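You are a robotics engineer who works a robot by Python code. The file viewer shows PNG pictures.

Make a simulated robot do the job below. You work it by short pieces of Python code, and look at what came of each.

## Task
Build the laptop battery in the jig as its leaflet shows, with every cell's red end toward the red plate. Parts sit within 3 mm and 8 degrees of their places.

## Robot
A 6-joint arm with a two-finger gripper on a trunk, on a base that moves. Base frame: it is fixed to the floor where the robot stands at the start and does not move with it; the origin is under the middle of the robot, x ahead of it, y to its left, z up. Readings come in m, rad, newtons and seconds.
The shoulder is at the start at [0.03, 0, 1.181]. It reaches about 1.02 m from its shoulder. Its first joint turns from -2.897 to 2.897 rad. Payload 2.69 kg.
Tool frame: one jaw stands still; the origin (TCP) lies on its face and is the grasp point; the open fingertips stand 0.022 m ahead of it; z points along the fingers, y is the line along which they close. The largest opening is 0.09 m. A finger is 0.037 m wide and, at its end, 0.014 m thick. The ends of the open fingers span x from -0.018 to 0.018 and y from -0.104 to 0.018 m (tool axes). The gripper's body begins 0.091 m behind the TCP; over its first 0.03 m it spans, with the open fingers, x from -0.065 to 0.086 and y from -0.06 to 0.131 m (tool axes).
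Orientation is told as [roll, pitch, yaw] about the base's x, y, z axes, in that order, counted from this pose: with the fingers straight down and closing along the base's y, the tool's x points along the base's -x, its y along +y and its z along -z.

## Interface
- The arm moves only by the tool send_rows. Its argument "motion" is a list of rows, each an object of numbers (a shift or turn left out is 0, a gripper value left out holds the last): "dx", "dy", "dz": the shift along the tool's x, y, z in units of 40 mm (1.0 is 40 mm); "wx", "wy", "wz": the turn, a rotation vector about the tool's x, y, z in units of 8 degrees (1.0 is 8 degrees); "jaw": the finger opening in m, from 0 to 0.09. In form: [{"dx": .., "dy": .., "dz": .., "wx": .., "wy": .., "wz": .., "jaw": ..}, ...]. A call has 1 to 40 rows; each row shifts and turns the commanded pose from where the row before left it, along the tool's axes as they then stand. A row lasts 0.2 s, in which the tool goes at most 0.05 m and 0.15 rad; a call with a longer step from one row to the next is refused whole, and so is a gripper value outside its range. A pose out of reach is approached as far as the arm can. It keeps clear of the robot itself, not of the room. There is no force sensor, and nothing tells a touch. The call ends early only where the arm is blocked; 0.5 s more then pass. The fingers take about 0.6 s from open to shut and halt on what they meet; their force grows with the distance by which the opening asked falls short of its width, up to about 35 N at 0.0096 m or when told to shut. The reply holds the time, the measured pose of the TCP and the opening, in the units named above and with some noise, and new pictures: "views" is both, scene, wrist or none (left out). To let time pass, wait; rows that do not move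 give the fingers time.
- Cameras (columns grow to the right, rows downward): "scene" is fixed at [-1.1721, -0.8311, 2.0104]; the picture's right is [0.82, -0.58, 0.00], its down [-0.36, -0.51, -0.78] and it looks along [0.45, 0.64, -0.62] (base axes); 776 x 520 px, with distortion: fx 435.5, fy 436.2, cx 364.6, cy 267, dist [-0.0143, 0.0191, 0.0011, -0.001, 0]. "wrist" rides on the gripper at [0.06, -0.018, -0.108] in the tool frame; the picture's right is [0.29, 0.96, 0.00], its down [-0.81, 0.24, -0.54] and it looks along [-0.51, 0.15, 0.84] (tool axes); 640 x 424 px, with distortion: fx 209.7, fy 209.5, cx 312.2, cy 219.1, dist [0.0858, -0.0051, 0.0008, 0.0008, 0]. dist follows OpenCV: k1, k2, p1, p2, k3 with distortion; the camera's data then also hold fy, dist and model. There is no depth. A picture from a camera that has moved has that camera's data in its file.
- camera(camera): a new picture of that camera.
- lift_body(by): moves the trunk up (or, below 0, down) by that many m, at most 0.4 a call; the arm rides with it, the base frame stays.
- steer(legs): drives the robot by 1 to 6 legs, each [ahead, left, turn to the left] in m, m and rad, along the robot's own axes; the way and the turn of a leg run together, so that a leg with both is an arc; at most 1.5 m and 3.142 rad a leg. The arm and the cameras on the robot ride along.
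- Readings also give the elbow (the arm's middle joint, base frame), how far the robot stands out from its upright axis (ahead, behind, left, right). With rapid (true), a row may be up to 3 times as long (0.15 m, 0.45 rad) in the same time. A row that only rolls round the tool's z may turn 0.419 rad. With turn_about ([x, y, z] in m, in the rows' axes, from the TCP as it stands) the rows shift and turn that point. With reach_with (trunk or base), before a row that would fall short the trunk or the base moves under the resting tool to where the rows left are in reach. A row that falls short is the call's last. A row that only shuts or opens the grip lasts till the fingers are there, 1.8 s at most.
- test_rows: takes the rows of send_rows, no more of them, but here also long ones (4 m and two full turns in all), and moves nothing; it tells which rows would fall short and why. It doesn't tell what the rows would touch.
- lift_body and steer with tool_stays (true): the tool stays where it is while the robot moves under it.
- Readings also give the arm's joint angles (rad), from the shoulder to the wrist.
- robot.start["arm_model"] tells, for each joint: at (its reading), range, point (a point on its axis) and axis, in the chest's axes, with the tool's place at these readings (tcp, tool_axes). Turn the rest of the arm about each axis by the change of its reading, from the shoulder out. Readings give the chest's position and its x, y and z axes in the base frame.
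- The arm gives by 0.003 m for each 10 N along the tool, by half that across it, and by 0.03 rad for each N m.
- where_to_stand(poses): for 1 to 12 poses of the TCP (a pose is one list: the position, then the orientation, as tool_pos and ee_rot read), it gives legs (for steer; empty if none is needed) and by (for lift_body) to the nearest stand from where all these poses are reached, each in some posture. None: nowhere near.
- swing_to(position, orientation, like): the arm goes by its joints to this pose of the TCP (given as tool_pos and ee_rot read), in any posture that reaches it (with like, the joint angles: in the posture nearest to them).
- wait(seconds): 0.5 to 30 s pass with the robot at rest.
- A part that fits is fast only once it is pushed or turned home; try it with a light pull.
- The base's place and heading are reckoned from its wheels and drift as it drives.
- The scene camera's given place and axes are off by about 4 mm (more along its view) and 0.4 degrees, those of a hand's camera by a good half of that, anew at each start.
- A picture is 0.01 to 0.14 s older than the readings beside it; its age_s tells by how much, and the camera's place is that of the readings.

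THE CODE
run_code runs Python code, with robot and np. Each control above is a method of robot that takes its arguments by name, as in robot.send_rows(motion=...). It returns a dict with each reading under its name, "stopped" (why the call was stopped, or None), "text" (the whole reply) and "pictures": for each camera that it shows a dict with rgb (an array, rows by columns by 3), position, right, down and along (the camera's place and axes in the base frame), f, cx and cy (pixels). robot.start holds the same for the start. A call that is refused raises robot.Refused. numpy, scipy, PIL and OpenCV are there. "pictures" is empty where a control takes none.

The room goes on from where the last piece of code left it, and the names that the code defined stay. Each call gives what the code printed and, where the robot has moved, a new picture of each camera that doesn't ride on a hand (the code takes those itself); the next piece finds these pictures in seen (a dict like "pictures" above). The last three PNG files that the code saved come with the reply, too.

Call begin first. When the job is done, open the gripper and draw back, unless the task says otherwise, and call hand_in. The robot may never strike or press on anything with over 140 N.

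Request:
begin()

```text
The code runs in /workdir/runs/start0.
time: 0.0
tool_pos: [0.2545, -0.3271, 1.1111]
ee_rot: [-0.002, 0.001, 0.001]
width: 0.0903
joint angles: [0.969, 0.136, 0.0, 2.19, -0.003, 0.813, -0.965]
elbow: [0.0822, -0.0774, 1.5764]
trunk travel left (down, up): [-0.25, 0.29]
robot x, y, heading: [0.0018, 0.0009, -0.0]
stands out: [0.332, 0.27, 0.27, 0.434]
chest position: [0.0024, -0.0026, 1.1809]
chest axes: [[1.0, 0.0, -0.0013], [0.0, 1.0, 0.0014], [0.0013, -0.0014, 1.0]]
at 0 s; pictures: scene
```

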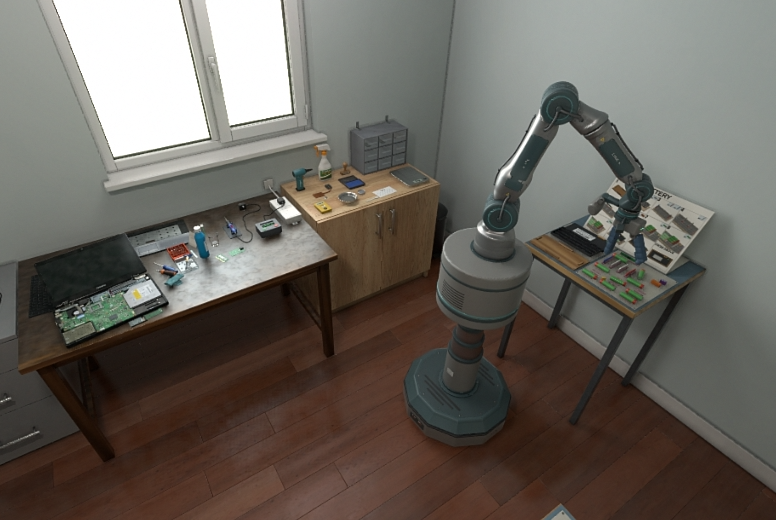

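```python
from PIL import Image
import cv2
print(robot.start.keys())
print(robot.start['arm_model'])
r=robot.camera(camera='wrist')
print(r['text'])
p=r['pictures']['wrist']
print({k:v for k,v in p.items() if k!='rgb'})
Image.fromarray(p['rgb']).resize((1280,848),Image.LANCZOS).save('w.png')
s=robot.start['pictures']['scene']
Image.fromarray(s['rgb'][160:340,510:730]).resize((1320,1080),Image.LANCZOS).save('s.png')
```

```text
dict_keys(['stopped', 'text', 'time', 'tool_pos', 'ee_rot', 'width', 'joint angles', 'elbow', 'trunk travel left (down, up)', 'robot x, y, heading', 'stands out', 'chest position', 'chest axes', 'pictures', 'arm_model'])
{'at': [0.96796, 0.13701, 0.0, 2.18986, -0.00401, 0.81245, -0.96447], 'range': [[-2.86234, 2.86234], [-1.46608, 2.05949], [0.0, 0.0], [0.03491, 2.56563], [-2.86234, 2.86234], [-2.00713, 2.00713], [-3.00197, 3.00197]], 'point': [[0.0286, 0.0014, -0.1724], [0.0284, 0.0017, 0.0007], [0.0377, -0.0119, 0.1213], [0.0815, -0.0757, 0.3973], [0.1464, -0.1699, 0.3441], [0.2516, -0.3227, 0.1697], [0.2516, -0.323, 0.0997]], 'axis': [[0.0013, -0.0014, -1.0], [0.8237, 0.567, 0.0003], [0.0, 0.0, 0.0], [0.8237, 0.567, 0.0003], [0.4134, -0.6002, -0.6847], [0.8222, 0.5693, -0.0026], [0.0002, -0.0048, -1.0]], 'slides': [False, False, False, False, False, False, False], 'tcp': [0.2517, -0.3239, -0.0683], 'tool_axes': [[-1.0, 0.0007, -0.0002], [0.0007, 1.0, -0.0048], [0.0002, -0.0048, -1.0]]}
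taken
{'position': array([ 0.1954, -0.3449,  1.2189]), 'right': array([-2.876e-01,  9.578e-01, -5.000e-04]), 'down': array([0.81  , 0.2434, 0.5335]), 'along': array([ 0.5111,  0.153 , -0.8458]), 'f': 209.7, 'cx': 312.2, 'cy': 219.1, 'fy': 209.5, 'dist': array([ 0.0858, -0.0051,  0.0008,  0.0008,  0.    ]), 'model': 'radial', 'age_s': 0.05}
at 0 s; pictures: w.png, s.png
```

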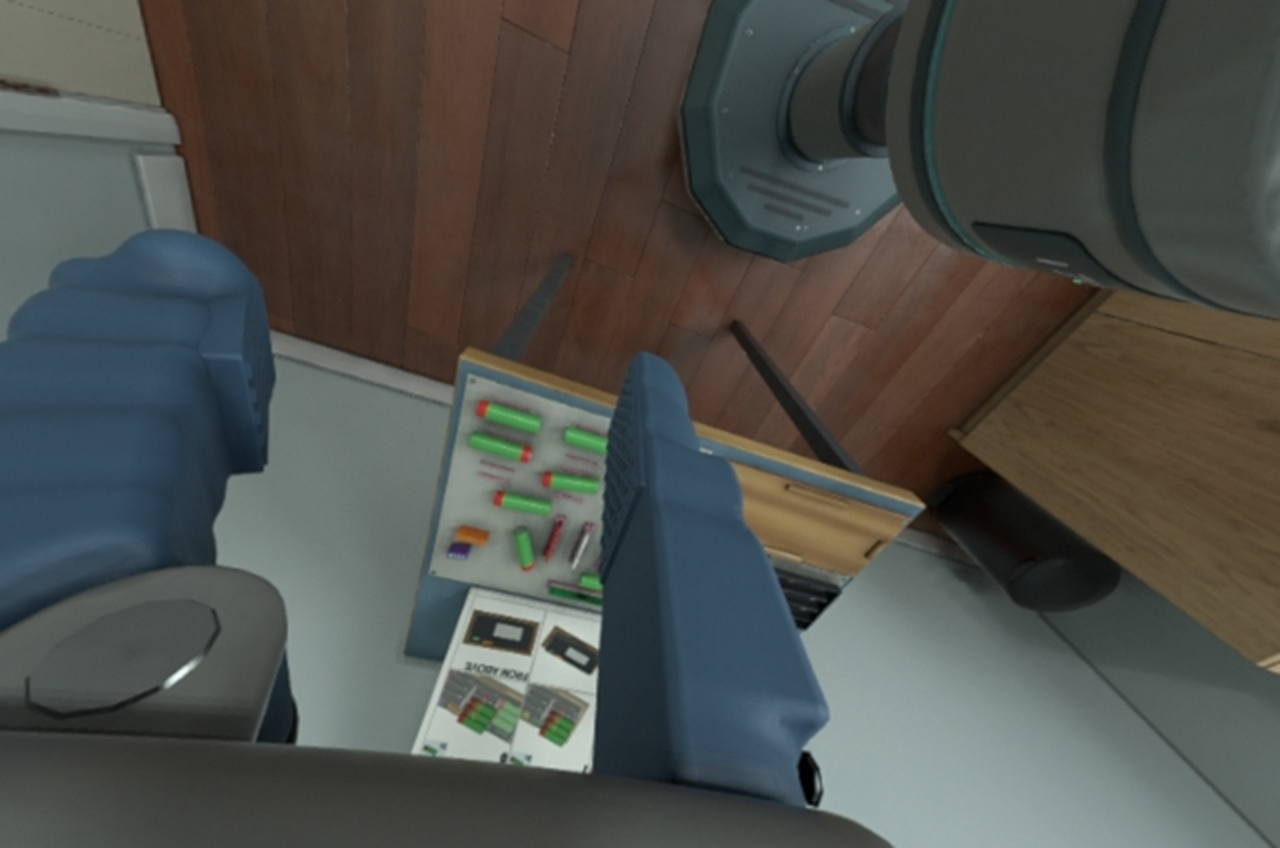

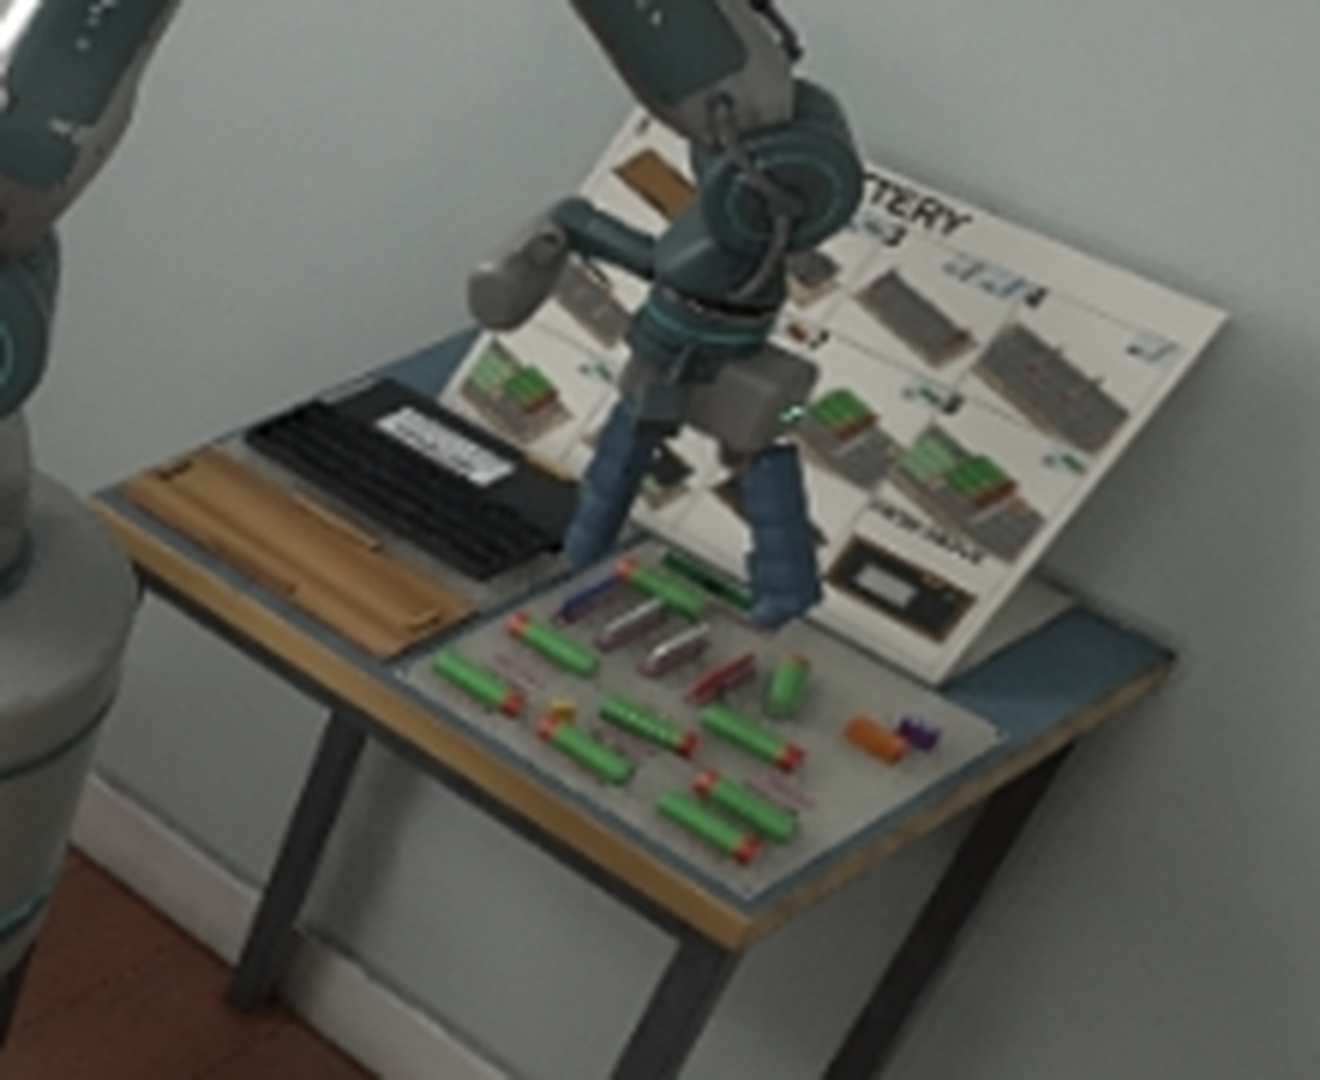

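```python
from scipy.spatial.transform import Rotation as Rot
import pickle, time
np.set_printoptions(precision=4,suppress=True,linewidth=150)
R0=np.diag([-1.,1,-1])
def rpy2R(e): return Rot.from_euler('xyz',e).as_matrix()@R0
def R2rpy(R): return Rot.from_matrix(R@R0).as_euler('xyz')
def KD(p):
    return np.array([[p['f'],0,p['cx']],[0,p.get('fy',p['f']),p['cy']],[0,0,1.]]),np.array(p['dist'],float)
def camR(p): return np.stack([p['right'],p['down'],p['along']],1)
def ray(p,uv):
    K,D=KD(p)
    n=cv2.undistortPointsIter(np.array(uv,float).reshape(-1,1,2),K,D,None,None,(3,50,1e-9)).reshape(-1,2)
    d=np.c_[n,np.ones(len(n))]@camR(p).T
    return d/np.linalg.norm(d,axis=1,keepdims=True)
def onz(p,uv,z):
    d=ray(p,uv); o=np.array(p['position'])
    return o+d*((z-o[2])/d[:,2])[:,None]
def proj(p,X):
    K,D=KD(p); X=np.array(X,float).reshape(-1,3)
    c=(X-p['position'])@camR(p)
    x=c[:,0]/c[:,2];y=c[:,1]/c[:,2];r2=x*x+y*y
    k=1+D[0]*r2+D[1]*r2*r2+D[4]*r2**3
    xd=x*k+2*D[2]*x*y+D[3]*(r2+2*x*x); yd=y*k+D[2]*(r2+2*y*y)+2*D[3]*x*y
    return np.c_[K[0,0]*xd+K[0,2],K[1,1]*yd+K[1,2]]
def tri(obs):
    A=np.zeros((3,3));b=np.zeros(3)
    for p,uv in obs:
        d=ray(p,uv)[0];M=np.eye(3)-np.outer(d,d);A+=M;b+=M@p['position']
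    X=np.linalg.solve(A,b)
    return X,[np.round(proj(p,X)[0]-uv,1) for p,uv in obs]
print(tri([(p,(467/2,348/2)),(s,(510+742/6,160+922/6))]))
print(tri([(p,(924/2,503/2)),(s,(510+88/6,160+497/6))]))
print(tri([(p,(471/2,588/2)),(s,(510+937/6,160+686/6))]))
print(tri([(p,(405/2,655/2)),(s,(510+1176/6,160+655/6))]))
print(r.keys())
R=rpy2R(r['ee_rot']); print(R.T@(p['position']-r['tool_pos']), R.T@camR(p))
```

```text
(array([ 0.378 , -0.4483,  0.8248]), [array([ 0.4, -0.2]), array([ 0.2, -0. ])])
(array([0.4288, 0.1101, 0.8115]), [array([1.6, 1.5]), array([0.1, 0.9])])
(array([ 0.7101, -0.4047,  0.8379]), [array([ 0.6, -1. ]), array([ 0.5, -0.4])])
(array([ 0.8985, -0.4832,  0.8306]), [array([ 0.2, -0.7]), array([ 0.2, -0.4])])
dict_keys(['stopped', 'text', 'taken', 'pictures'])
Traceback (most recent call last):
  File "code2", line 37, in <module>
    R=rpy2R(r['ee_rot']); print(R.T@(p['position']-r['tool_pos']), R.T@camR(p))
            ~^^^^^^^^^^
KeyError: 'ee_rot'
at 0 s; pictures: none, as the robot has not moved
```

```python
ST={'r':robot.start}
PICS={}
def upd(r):
    if 'tool_pos' in r: ST['r']=r
    if r.get('stopped'): print('STOPPED:',r['stopped'])
    return r
def cur():
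    r=ST['r']; return np.array(r['tool_pos'],float),rpy2R(r['ee_rot'])
def rows_to(P0,Ra,P1,Rb,step=0.04,astep=0.13,jaw=None,nmin=1):
    rv=Rot.from_matrix(Ra.T@Rb).as_rotvec()
    n=int(max(nmin,np.ceil(np.linalg.norm(P1-P0)/step),np.ceil(np.linalg.norm(rv)/astep)))
    rows=[];R=Ra.copy();dR=Rot.from_rotvec(rv/n).as_matrix()
    for i in range(n):
        d=R.T@(P1-P0)/n/0.04; w=rv/n/np.radians(8)
        row=dict(dx=float(d[0]),dy=float(d[1]),dz=float(d[2]),wx=float(w[0]),wy=float(w[1]),wz=float(w[2]))
        if jaw is not None: row['jaw']=float(jaw)
        rows.append(row);R=R@dR
    return rows
def status():
    r=ST['r']; print('t',r['time'],'pos',np.array(r['tool_pos']),'rpy',np.degrees(r['ee_rot']).round(2),'w',r['width'],'q',np.round(r['joint angles'],2))
def snap(name=None):
    p=robot.camera(camera='wrist')['pictures']['wrist']
    p['tp'],p['tR']=cur()
    if name: PICS[name]=p
    return p
def show(p,fn='w.png',sc=2,rot=True,box=None,gam=1.0):
    a=p['rgb']
    if box is not None: a=a[box[1]:box[3],box[0]:box[2]]
    if gam!=1: a=(255*(a/255.)**gam).astype(np.uint8)
    im=Image.fromarray(a).resize((int(a.shape[1]*sc),int(a.shape[0]*sc)),Image.BICUBIC)
    if rot: im=im.rotate(180)
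    im.save(fn)
P,R=cur()
print(R.T@(p['position']-P), R.T@camR(p))
P1=np.array([0.55,-0.17,1.15]);R1=rpy2R([0,np.radians(-50),0]);print(R1[:,2])
rows=rows_to(P,R,P1,R1)
print(robot.test_rows(motion=rows)['text'])
```

```text
[ 0.0592 -0.018  -0.1077] [[ 0.2866 -0.8097 -0.5121]
 [ 0.9581  0.2415  0.1542]
 [-0.0011 -0.5348  0.845 ]]
[ 0.766   0.     -0.6428]
every row is in reach
at 0 s; pictures: scene
```

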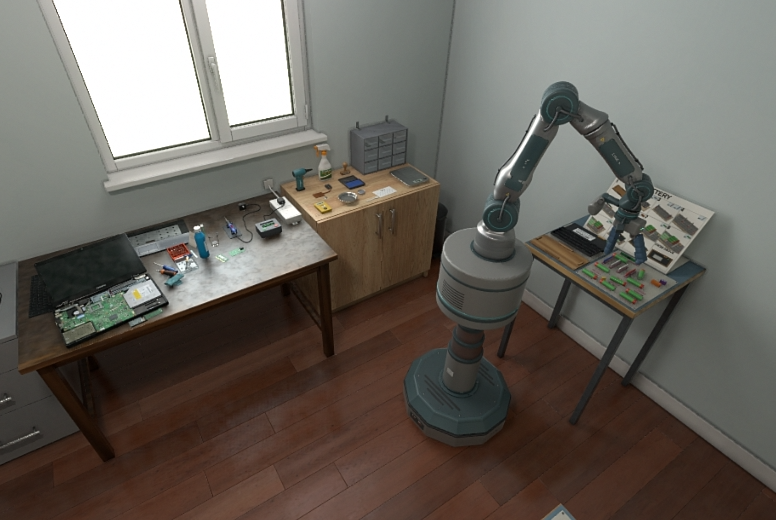

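```python
CMD={'P':P.copy(),'R':R.copy()}
def go(P1,R1=None,step=0.04,astep=0.13,jaw=None,hold=0,nmin=1):
    P1=np.array(P1,float)
    if R1 is None: R1=CMD['R']
    rows=rows_to(CMD['P'],CMD['R'],P1,R1,step,astep,jaw,nmin)+[{'dx':0.0}]*hold
    for i in range(0,len(rows),40):
        r=upd(robot.send_rows(motion=rows[i:i+40]))
        if r.get('stopped'):
            print(r['text']);CMD['P'],CMD['R']=cur();return r
    CMD['P'],CMD['R']=P1.copy(),R1.copy()
    return r
r=go(P1,R1);print(r['text']);status()
p=snap('l0');show(p)
```

```text
time: 3.3
tool_pos: [0.5475, -0.1695, 1.1502]
ee_rot: [0.001, -0.871, -0.006]
width: 0.0903
joint angles: [0.466, 0.175, 0.0, 2.297, 1.955, 0.377, -2.29]
elbow: [0.1275, -0.0468, 1.5723]
joints allow a turn about the tool's z of: [5.236, -0.698]
trunk travel left (down, up): [-0.25, 0.29]
robot x, y, heading: [0.0018, 0.0009, -0.0]
stands out: [0.575, 0.27, 0.27, 0.276]
chest position: [0.0026, -0.0001, 1.1803]
chest axes: [[1.0, 0.0, -0.002], [0.0, 1.0, 0.0007], [0.002, -0.0007, 1.0]]
t 3.3 pos [ 0.5475 -0.1695  1.1502] rpy [  0.06 -49.9   -0.34] w 0.0903 q [ 0.47  0.18  0.    2.3   1.96  0.38 -2.29]
at 3 s; pictures: scene, w.png
```

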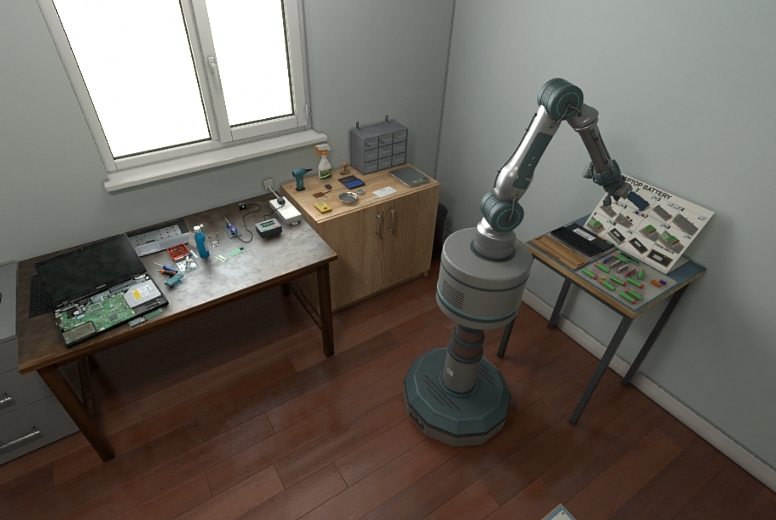

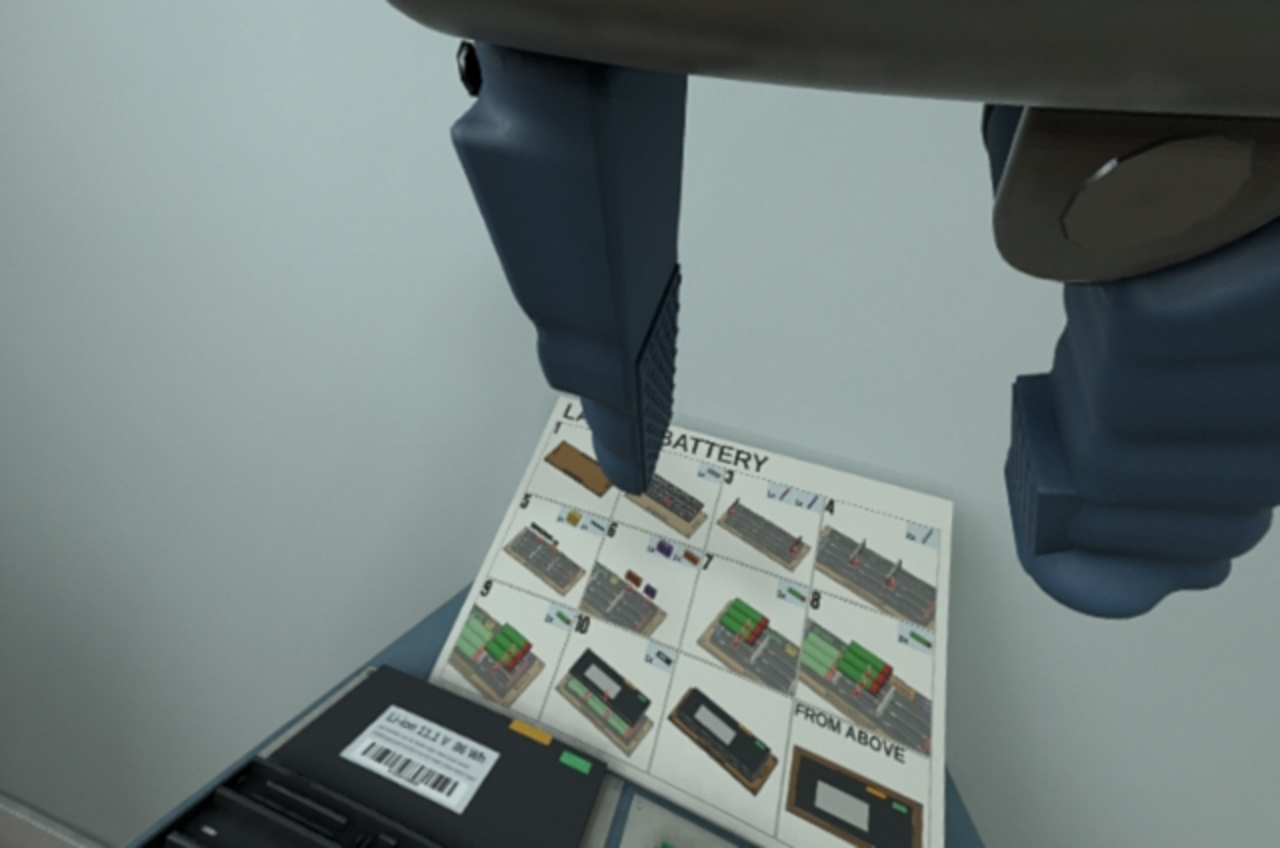

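```python
def U(X,Y,sc=2): return (640-X/sc-0.5,424-Y/sc-0.5)
s2=seen['scene']
Image.fromarray(s2['rgb'][160:340,510:730]).resize((1320,1080),Image.BICUBIC).save('s.png')
TR,e=tri([(p,U(952,502)),(s,(510+1229/6-.5,160+316/6-.5))]);print(TR,e)
```

```text
[ 0.8626 -0.4104  1.0914] [array([0.2, 0.7]), array([-0.1,  0.3])]
at 3 s; pictures: s.png
```

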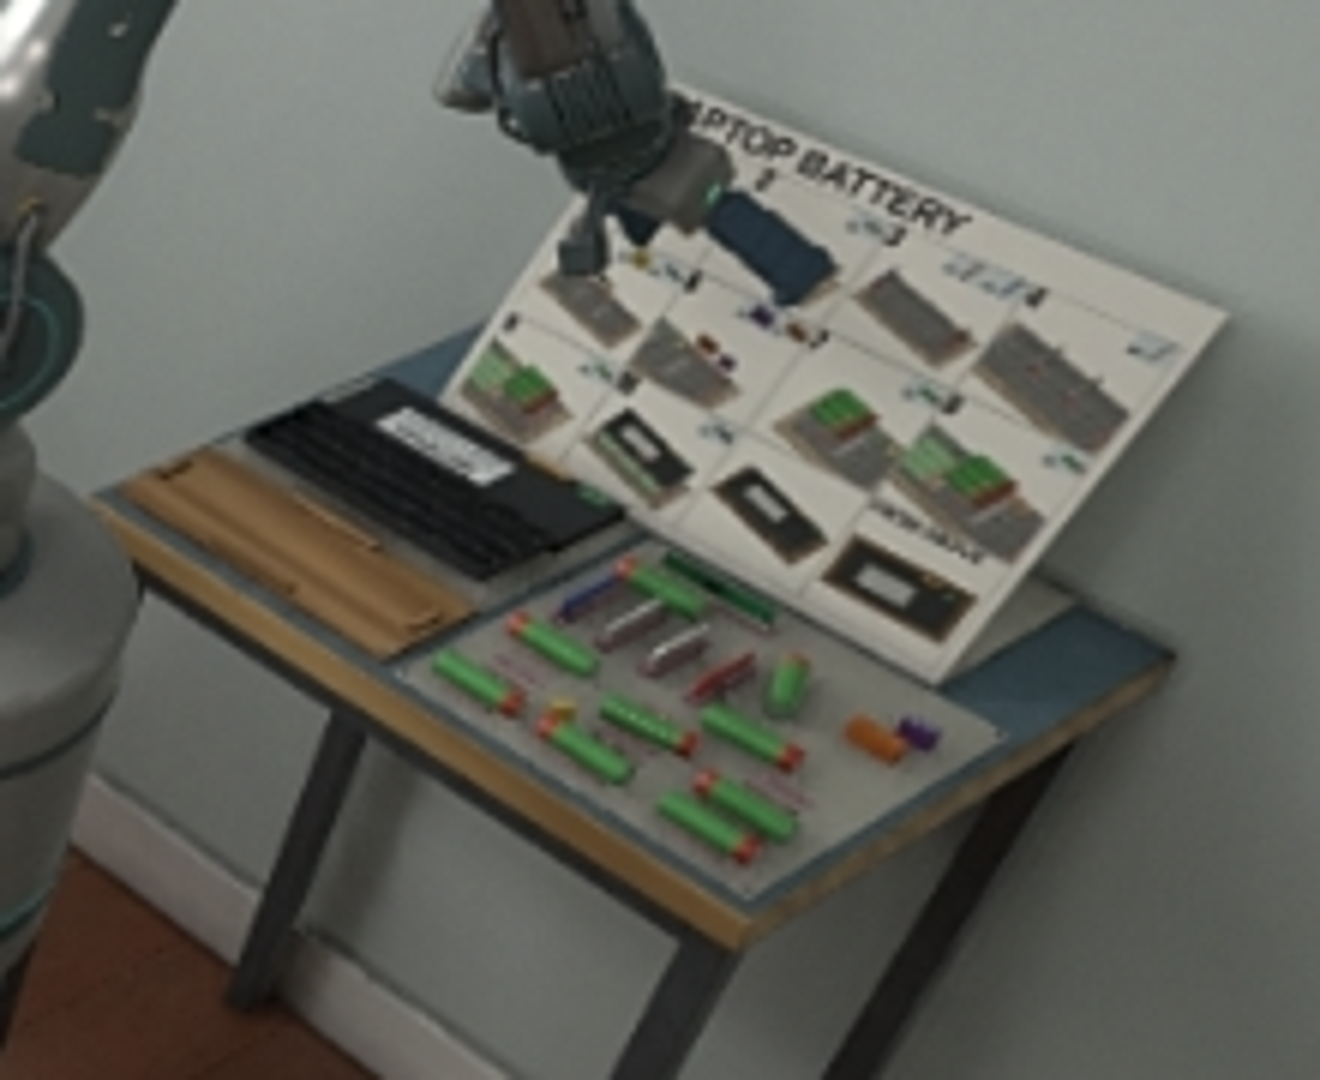

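```python
def S(X,Y): return (510+X/6-.5,160+Y/6-.5)
pts=[]
for a,b in [((952,502),(1229,316)),((829,508),(1035,296)),((708,562),(820,338)),((815,600),(952,404)),((485,588),(512,322)),((582,624),(626,384)),((755,796),(795,565)),((657,658),(717,435))]:
    X,e=tri([(p,U(*a)),(s2,S(*b))]);print(X,e);pts.append(X)
pts.append([0.7101,-0.4047,0.8379])
pts=np.array(pts);c=pts.mean(0);n=np.linalg.svd(pts-c)[2][2];n*=np.sign(n[2]);print(c,n,(pts-c)@n)
```

```text
[ 0.8626 -0.4104  1.0914] [array([0.2, 0.7]), array([-0.1,  0.3])]
[ 0.8453 -0.307   1.0606] [array([0.3, 1.6]), array([-0.2,  0.7])]
[ 0.7906 -0.2085  0.9973] [array([-0.2,  1.1]), array([-0.3,  0.4])]
[ 0.7976 -0.3038  0.9893] [array([-0. ,  0.3]), array([-0.1,  0.1])]
[ 0.7894 -0.0008  0.9056] [array([2.6, 1.5]), array([0.9, 0.8])]
[ 0.7475 -0.1148  0.9278] [array([ 2.3, -1.6]), array([ 1. , -0.3])]
[ 0.7334 -0.2783  0.8595] [array([ 0.7, -1.1]), array([ 0.3, -0.2])]
[ 0.758  -0.1841  0.9146] [array([ 1. , -1.3]), array([ 0.5, -0.3])]
[ 0.7816 -0.2458  0.9538] [-0.8643  0.0369  0.5016] [-0.007  -0.0037  0.0154  0.0019 -0.0218  0.0213 -0.0069  0.0031 -0.0022]
at 3 s; pictures: none, as the robot has not moved
```

```python
n=np.array([-0.866,0.05,0.5]);n/=np.linalg.norm(n)
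lu=np.cross([0,0,1],n);lu/=np.linalg.norm(lu);lv=np.cross(n,lu);print(lu,lv)
LO=TR-0.42*lu  # top-left
CAM=np.array([0.0592,-0.018,-0.1077])
def lookleaf(a,b,d,pitch=-55):
    X=LO+a*lu-b*lv
    R=rpy2R([0,np.radians(pitch),np.radians(-3)])
    C=X-R[:,2]*d
    return C-R@CAM,R
Pq,Rq=lookleaf(0.30,0.10,0.22);print(Pq)
print(robot.test_rows(motion=rows_to(CMD['P'],CMD['R'],Pq,Rq))['text'])
go(Pq,Rq);status()
p=snap('l1');show(p)
```

```text
[-0.0576 -0.9983  0.    ] [ 0.4986 -0.0288  0.8664]
[ 0.7626 -0.2668  1.1177]
every row is in reach
t 5.2 pos [ 0.764  -0.2684  1.1177] rpy [ -0.11 -54.83  -3.09] w 0.0903 q [ 0.45  0.68  0.    1.61  1.77  0.32 -2.02]
at 5 s; pictures: scene, w.png
```

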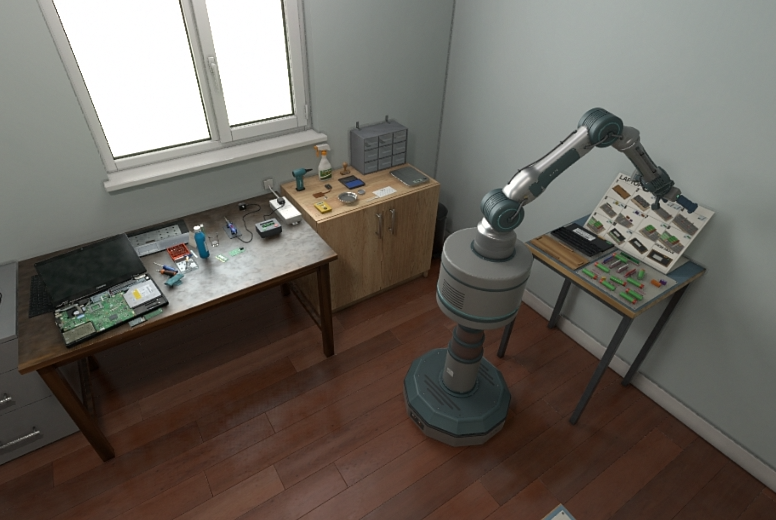

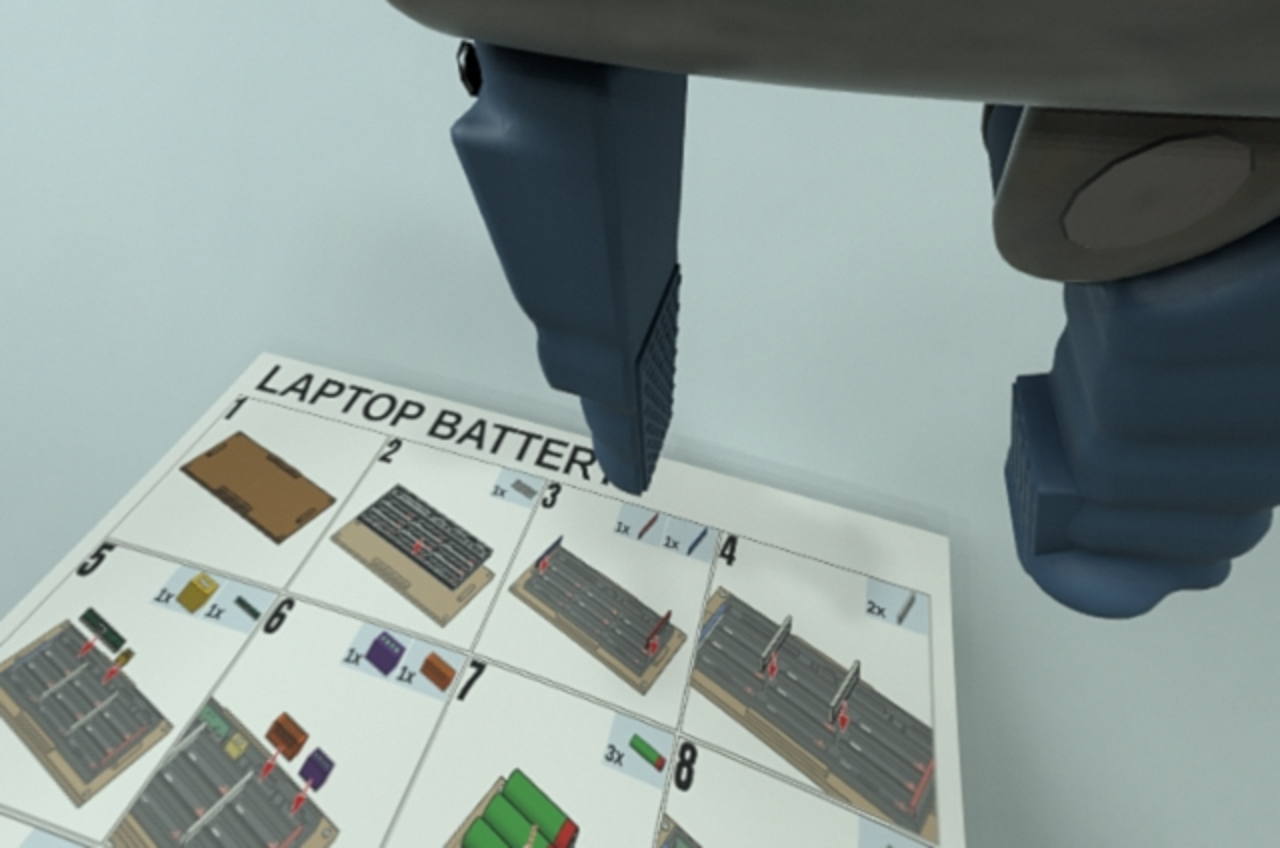

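```python
l0,l1=PICS['l0'],PICS['l1']
pts=[]
for a,b in [((952,502),(949,537)),((558,394),(263,352)),((829,508),(728,550)),((708,562),(470,680)),((815,600),(685,765)),((524,504),(93,560)),((612,530),(279,615)),((573,517),(197,592)),((664,549),(385,654)),((795,594),(647,752)),((558,430),(236,409))]:
    X,e=tri([(l0,U(*a)),(l1,U(*b))]);print(X,e);pts.append(X)
pts=np.array(pts);c=pts.mean(0);n=np.linalg.svd(pts-c)[2][2];n*=np.sign(n[2]);print(c,n,(pts-c)@n)
lu=np.cross([0,0,1],n);lu/=np.linalg.norm(lu);lv=np.cross(n,lu);print(lu,lv)
LO=pts[1]-n*((pts[1]-c)@n);print((pts[0]-LO)@lu)
def rect(p,O,eu,ev,w,h,res):
    a=np.arange(int(w/res))*res;b=np.arange(int(h/res))*res
    A,B=np.meshgrid(a,b)
    X=O+A[...,None]*eu+B[...,None]*ev
    uv=proj(p,X.reshape(-1,3)).reshape(A.shape+(2,)).astype(np.float32)
    dep=(X-p['position'])@p['along']
    uv[dep<0.01]=-10
    return cv2.remap(p['rgb'],uv[...,0],uv[...,1],cv2.INTER_CUBIC)
Image.fromarray(rect(l1,LO,lu,-lv,0.44,0.24,0.0003)).save('r.png')
```

```text
[ 0.8499 -0.4046  1.0923] [array([ 0. , -0.2]), array([0. , 0.4])]
[0.9035 0.0058 1.0876] [array([ 0.2, -0.6]), array([-0.4,  1. ])]
[ 0.8654 -0.3142  1.0517] [array([-0. , -0.2]), array([0.1, 0.4])]
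[ 0.82   -0.2107  0.9803] [array([-0.1, -0.3]), array([0.1, 0.7])]
[ 0.8139 -0.3097  0.9802] [array([-0.3, -0.3]), array([0.6, 0.8])]
[ 0.835  -0.0084  0.9763] [array([-0. ,  0.2]), array([ 0.2, -0.5])]
[ 0.8288 -0.1098  0.9783] [array([-0. , -0.3]), array([-0.1,  0.6])]
[ 0.8315 -0.0658  0.9778] [array([ 0. , -0.6]), array([-0.4,  1.3])]
[ 0.8253 -0.1665  0.9767] [array([-0.1, -0.4]), array([-0.1,  0.9])]
[ 0.8167 -0.2935  0.9779] [array([-0.5, -0.6]), array([0.8, 1.4])]
[ 0.8772 -0.0131  1.0531] [array([0. , 0.1]), array([ 0. , -0.1])]
[ 0.8425 -0.1719  1.012 ] [-0.8787  0.082   0.4703] [ 0.0122 -0.0035 -0.0131  0.0017 -0.0012  0.0032  0.0012  0.0022 -0.0011 -0.0034  0.0018]
[-0.0929 -0.9957  0.    ] [ 0.4683 -0.0437  0.8825]
0.4136572732709565
at 5 s; pictures: r.png
```

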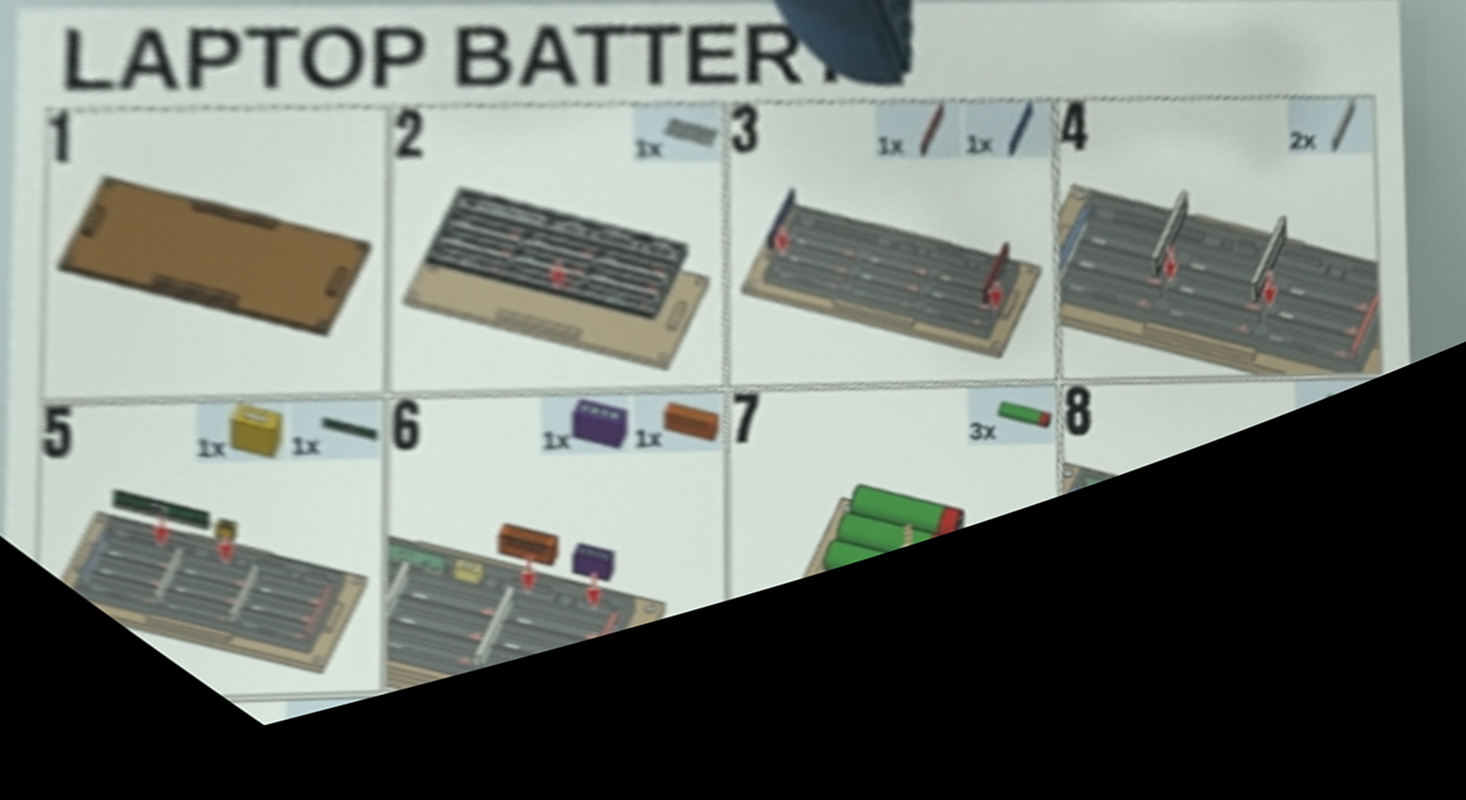

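```python
def lookleaf(a,b,d,pitch=-55):
    X=LO+a*lu-b*lv
    R=rpy2R([0,np.radians(pitch),np.radians(-5)])
    C=X-R[:,2]*d
    return C-R@CAM,R
def avgsnap(name=None,k=4):
    ps=[snap() for i in range(k)]
    p=ps[-1];p['rgb']=np.mean([q['rgb'] for q in ps],0).round().astype(np.uint8)
    if name: PICS[name]=p
    return p
tiles={}
for j,(b,pit) in enumerate([(0.075,-55),(0.16,-55),(0.245,-50)]):
    order=[3,2,1,0] if j!=1 else [0,1,2,3]
    for i in order:
        a=0.062+0.1*i
        Pq,Rq=lookleaf(a,b-0.01,0.175,pit)
        tips=Pq+np.array([[x,y,0.022] for x in(-.018,.018) for y in (-.104,.018)])@Rq.T
        cl=((tips-c)@n).min()
        assert cl>0.03,cl
        r=go(Pq,Rq)
        if r.get('stopped'): raise SystemExit
        p=avgsnap(f'L{j}{i}',3)
        tiles[j,i]=rect(p,LO+(a-0.06)*lu-(b-0.052)*lv,lu,-lv,0.12,0.104,0.00017)
status()
for j in range(3):
    Image.fromarray(np.vstack([np.hstack([tiles[j,0],tiles[j,1]]),np.hstack([tiles[j,2],tiles[j,3]])])).save(f'r{j}.png')
```

```text
Traceback (most recent call last):
  File "code9", line 20, in <module>
    assert cl>0.03,cl
           ^^^^^^^
AssertionError: 0.027905245058230423
at 14 s; pictures: scene
```

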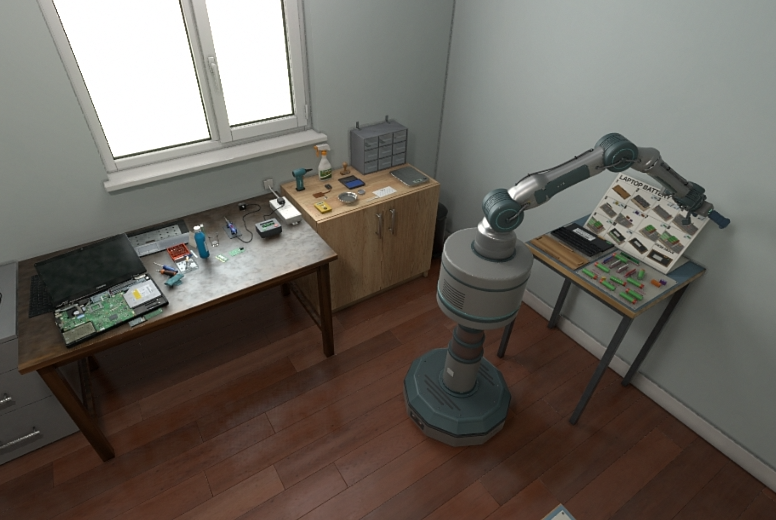

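```python
j,b,pit=2,0.245,-52
for i in [3,2,1,0]:
        a=0.062+0.1*i
        Pq,Rq=lookleaf(a,b-0.01,0.182,pit)
        r=go(Pq,Rq)
        if r.get('stopped'): raise SystemExit
        p=avgsnap(f'L{j}{i}',3)
        tiles[j,i]=rect(p,LO+(a-0.06)*lu-(b-0.052)*lv,lu,-lv,0.12,0.104,0.00017)
status()
for j in range(3):
    Image.fromarray(np.vstack([np.hstack([tiles[j,0],tiles[j,1]]),np.hstack([tiles[j,2],tiles[j,3]])])).save(f'r{j}.png')
```

```text
t 18.0 pos [ 0.7852 -0.0875  1.0248] rpy [  1.15 -51.28  -4.58] w 0.0903 q [ 0.13  0.76  0.    1.72  2.89  0.24 -2.93]
at 18 s; pictures: scene, r0.png, r1.png, r2.png
```

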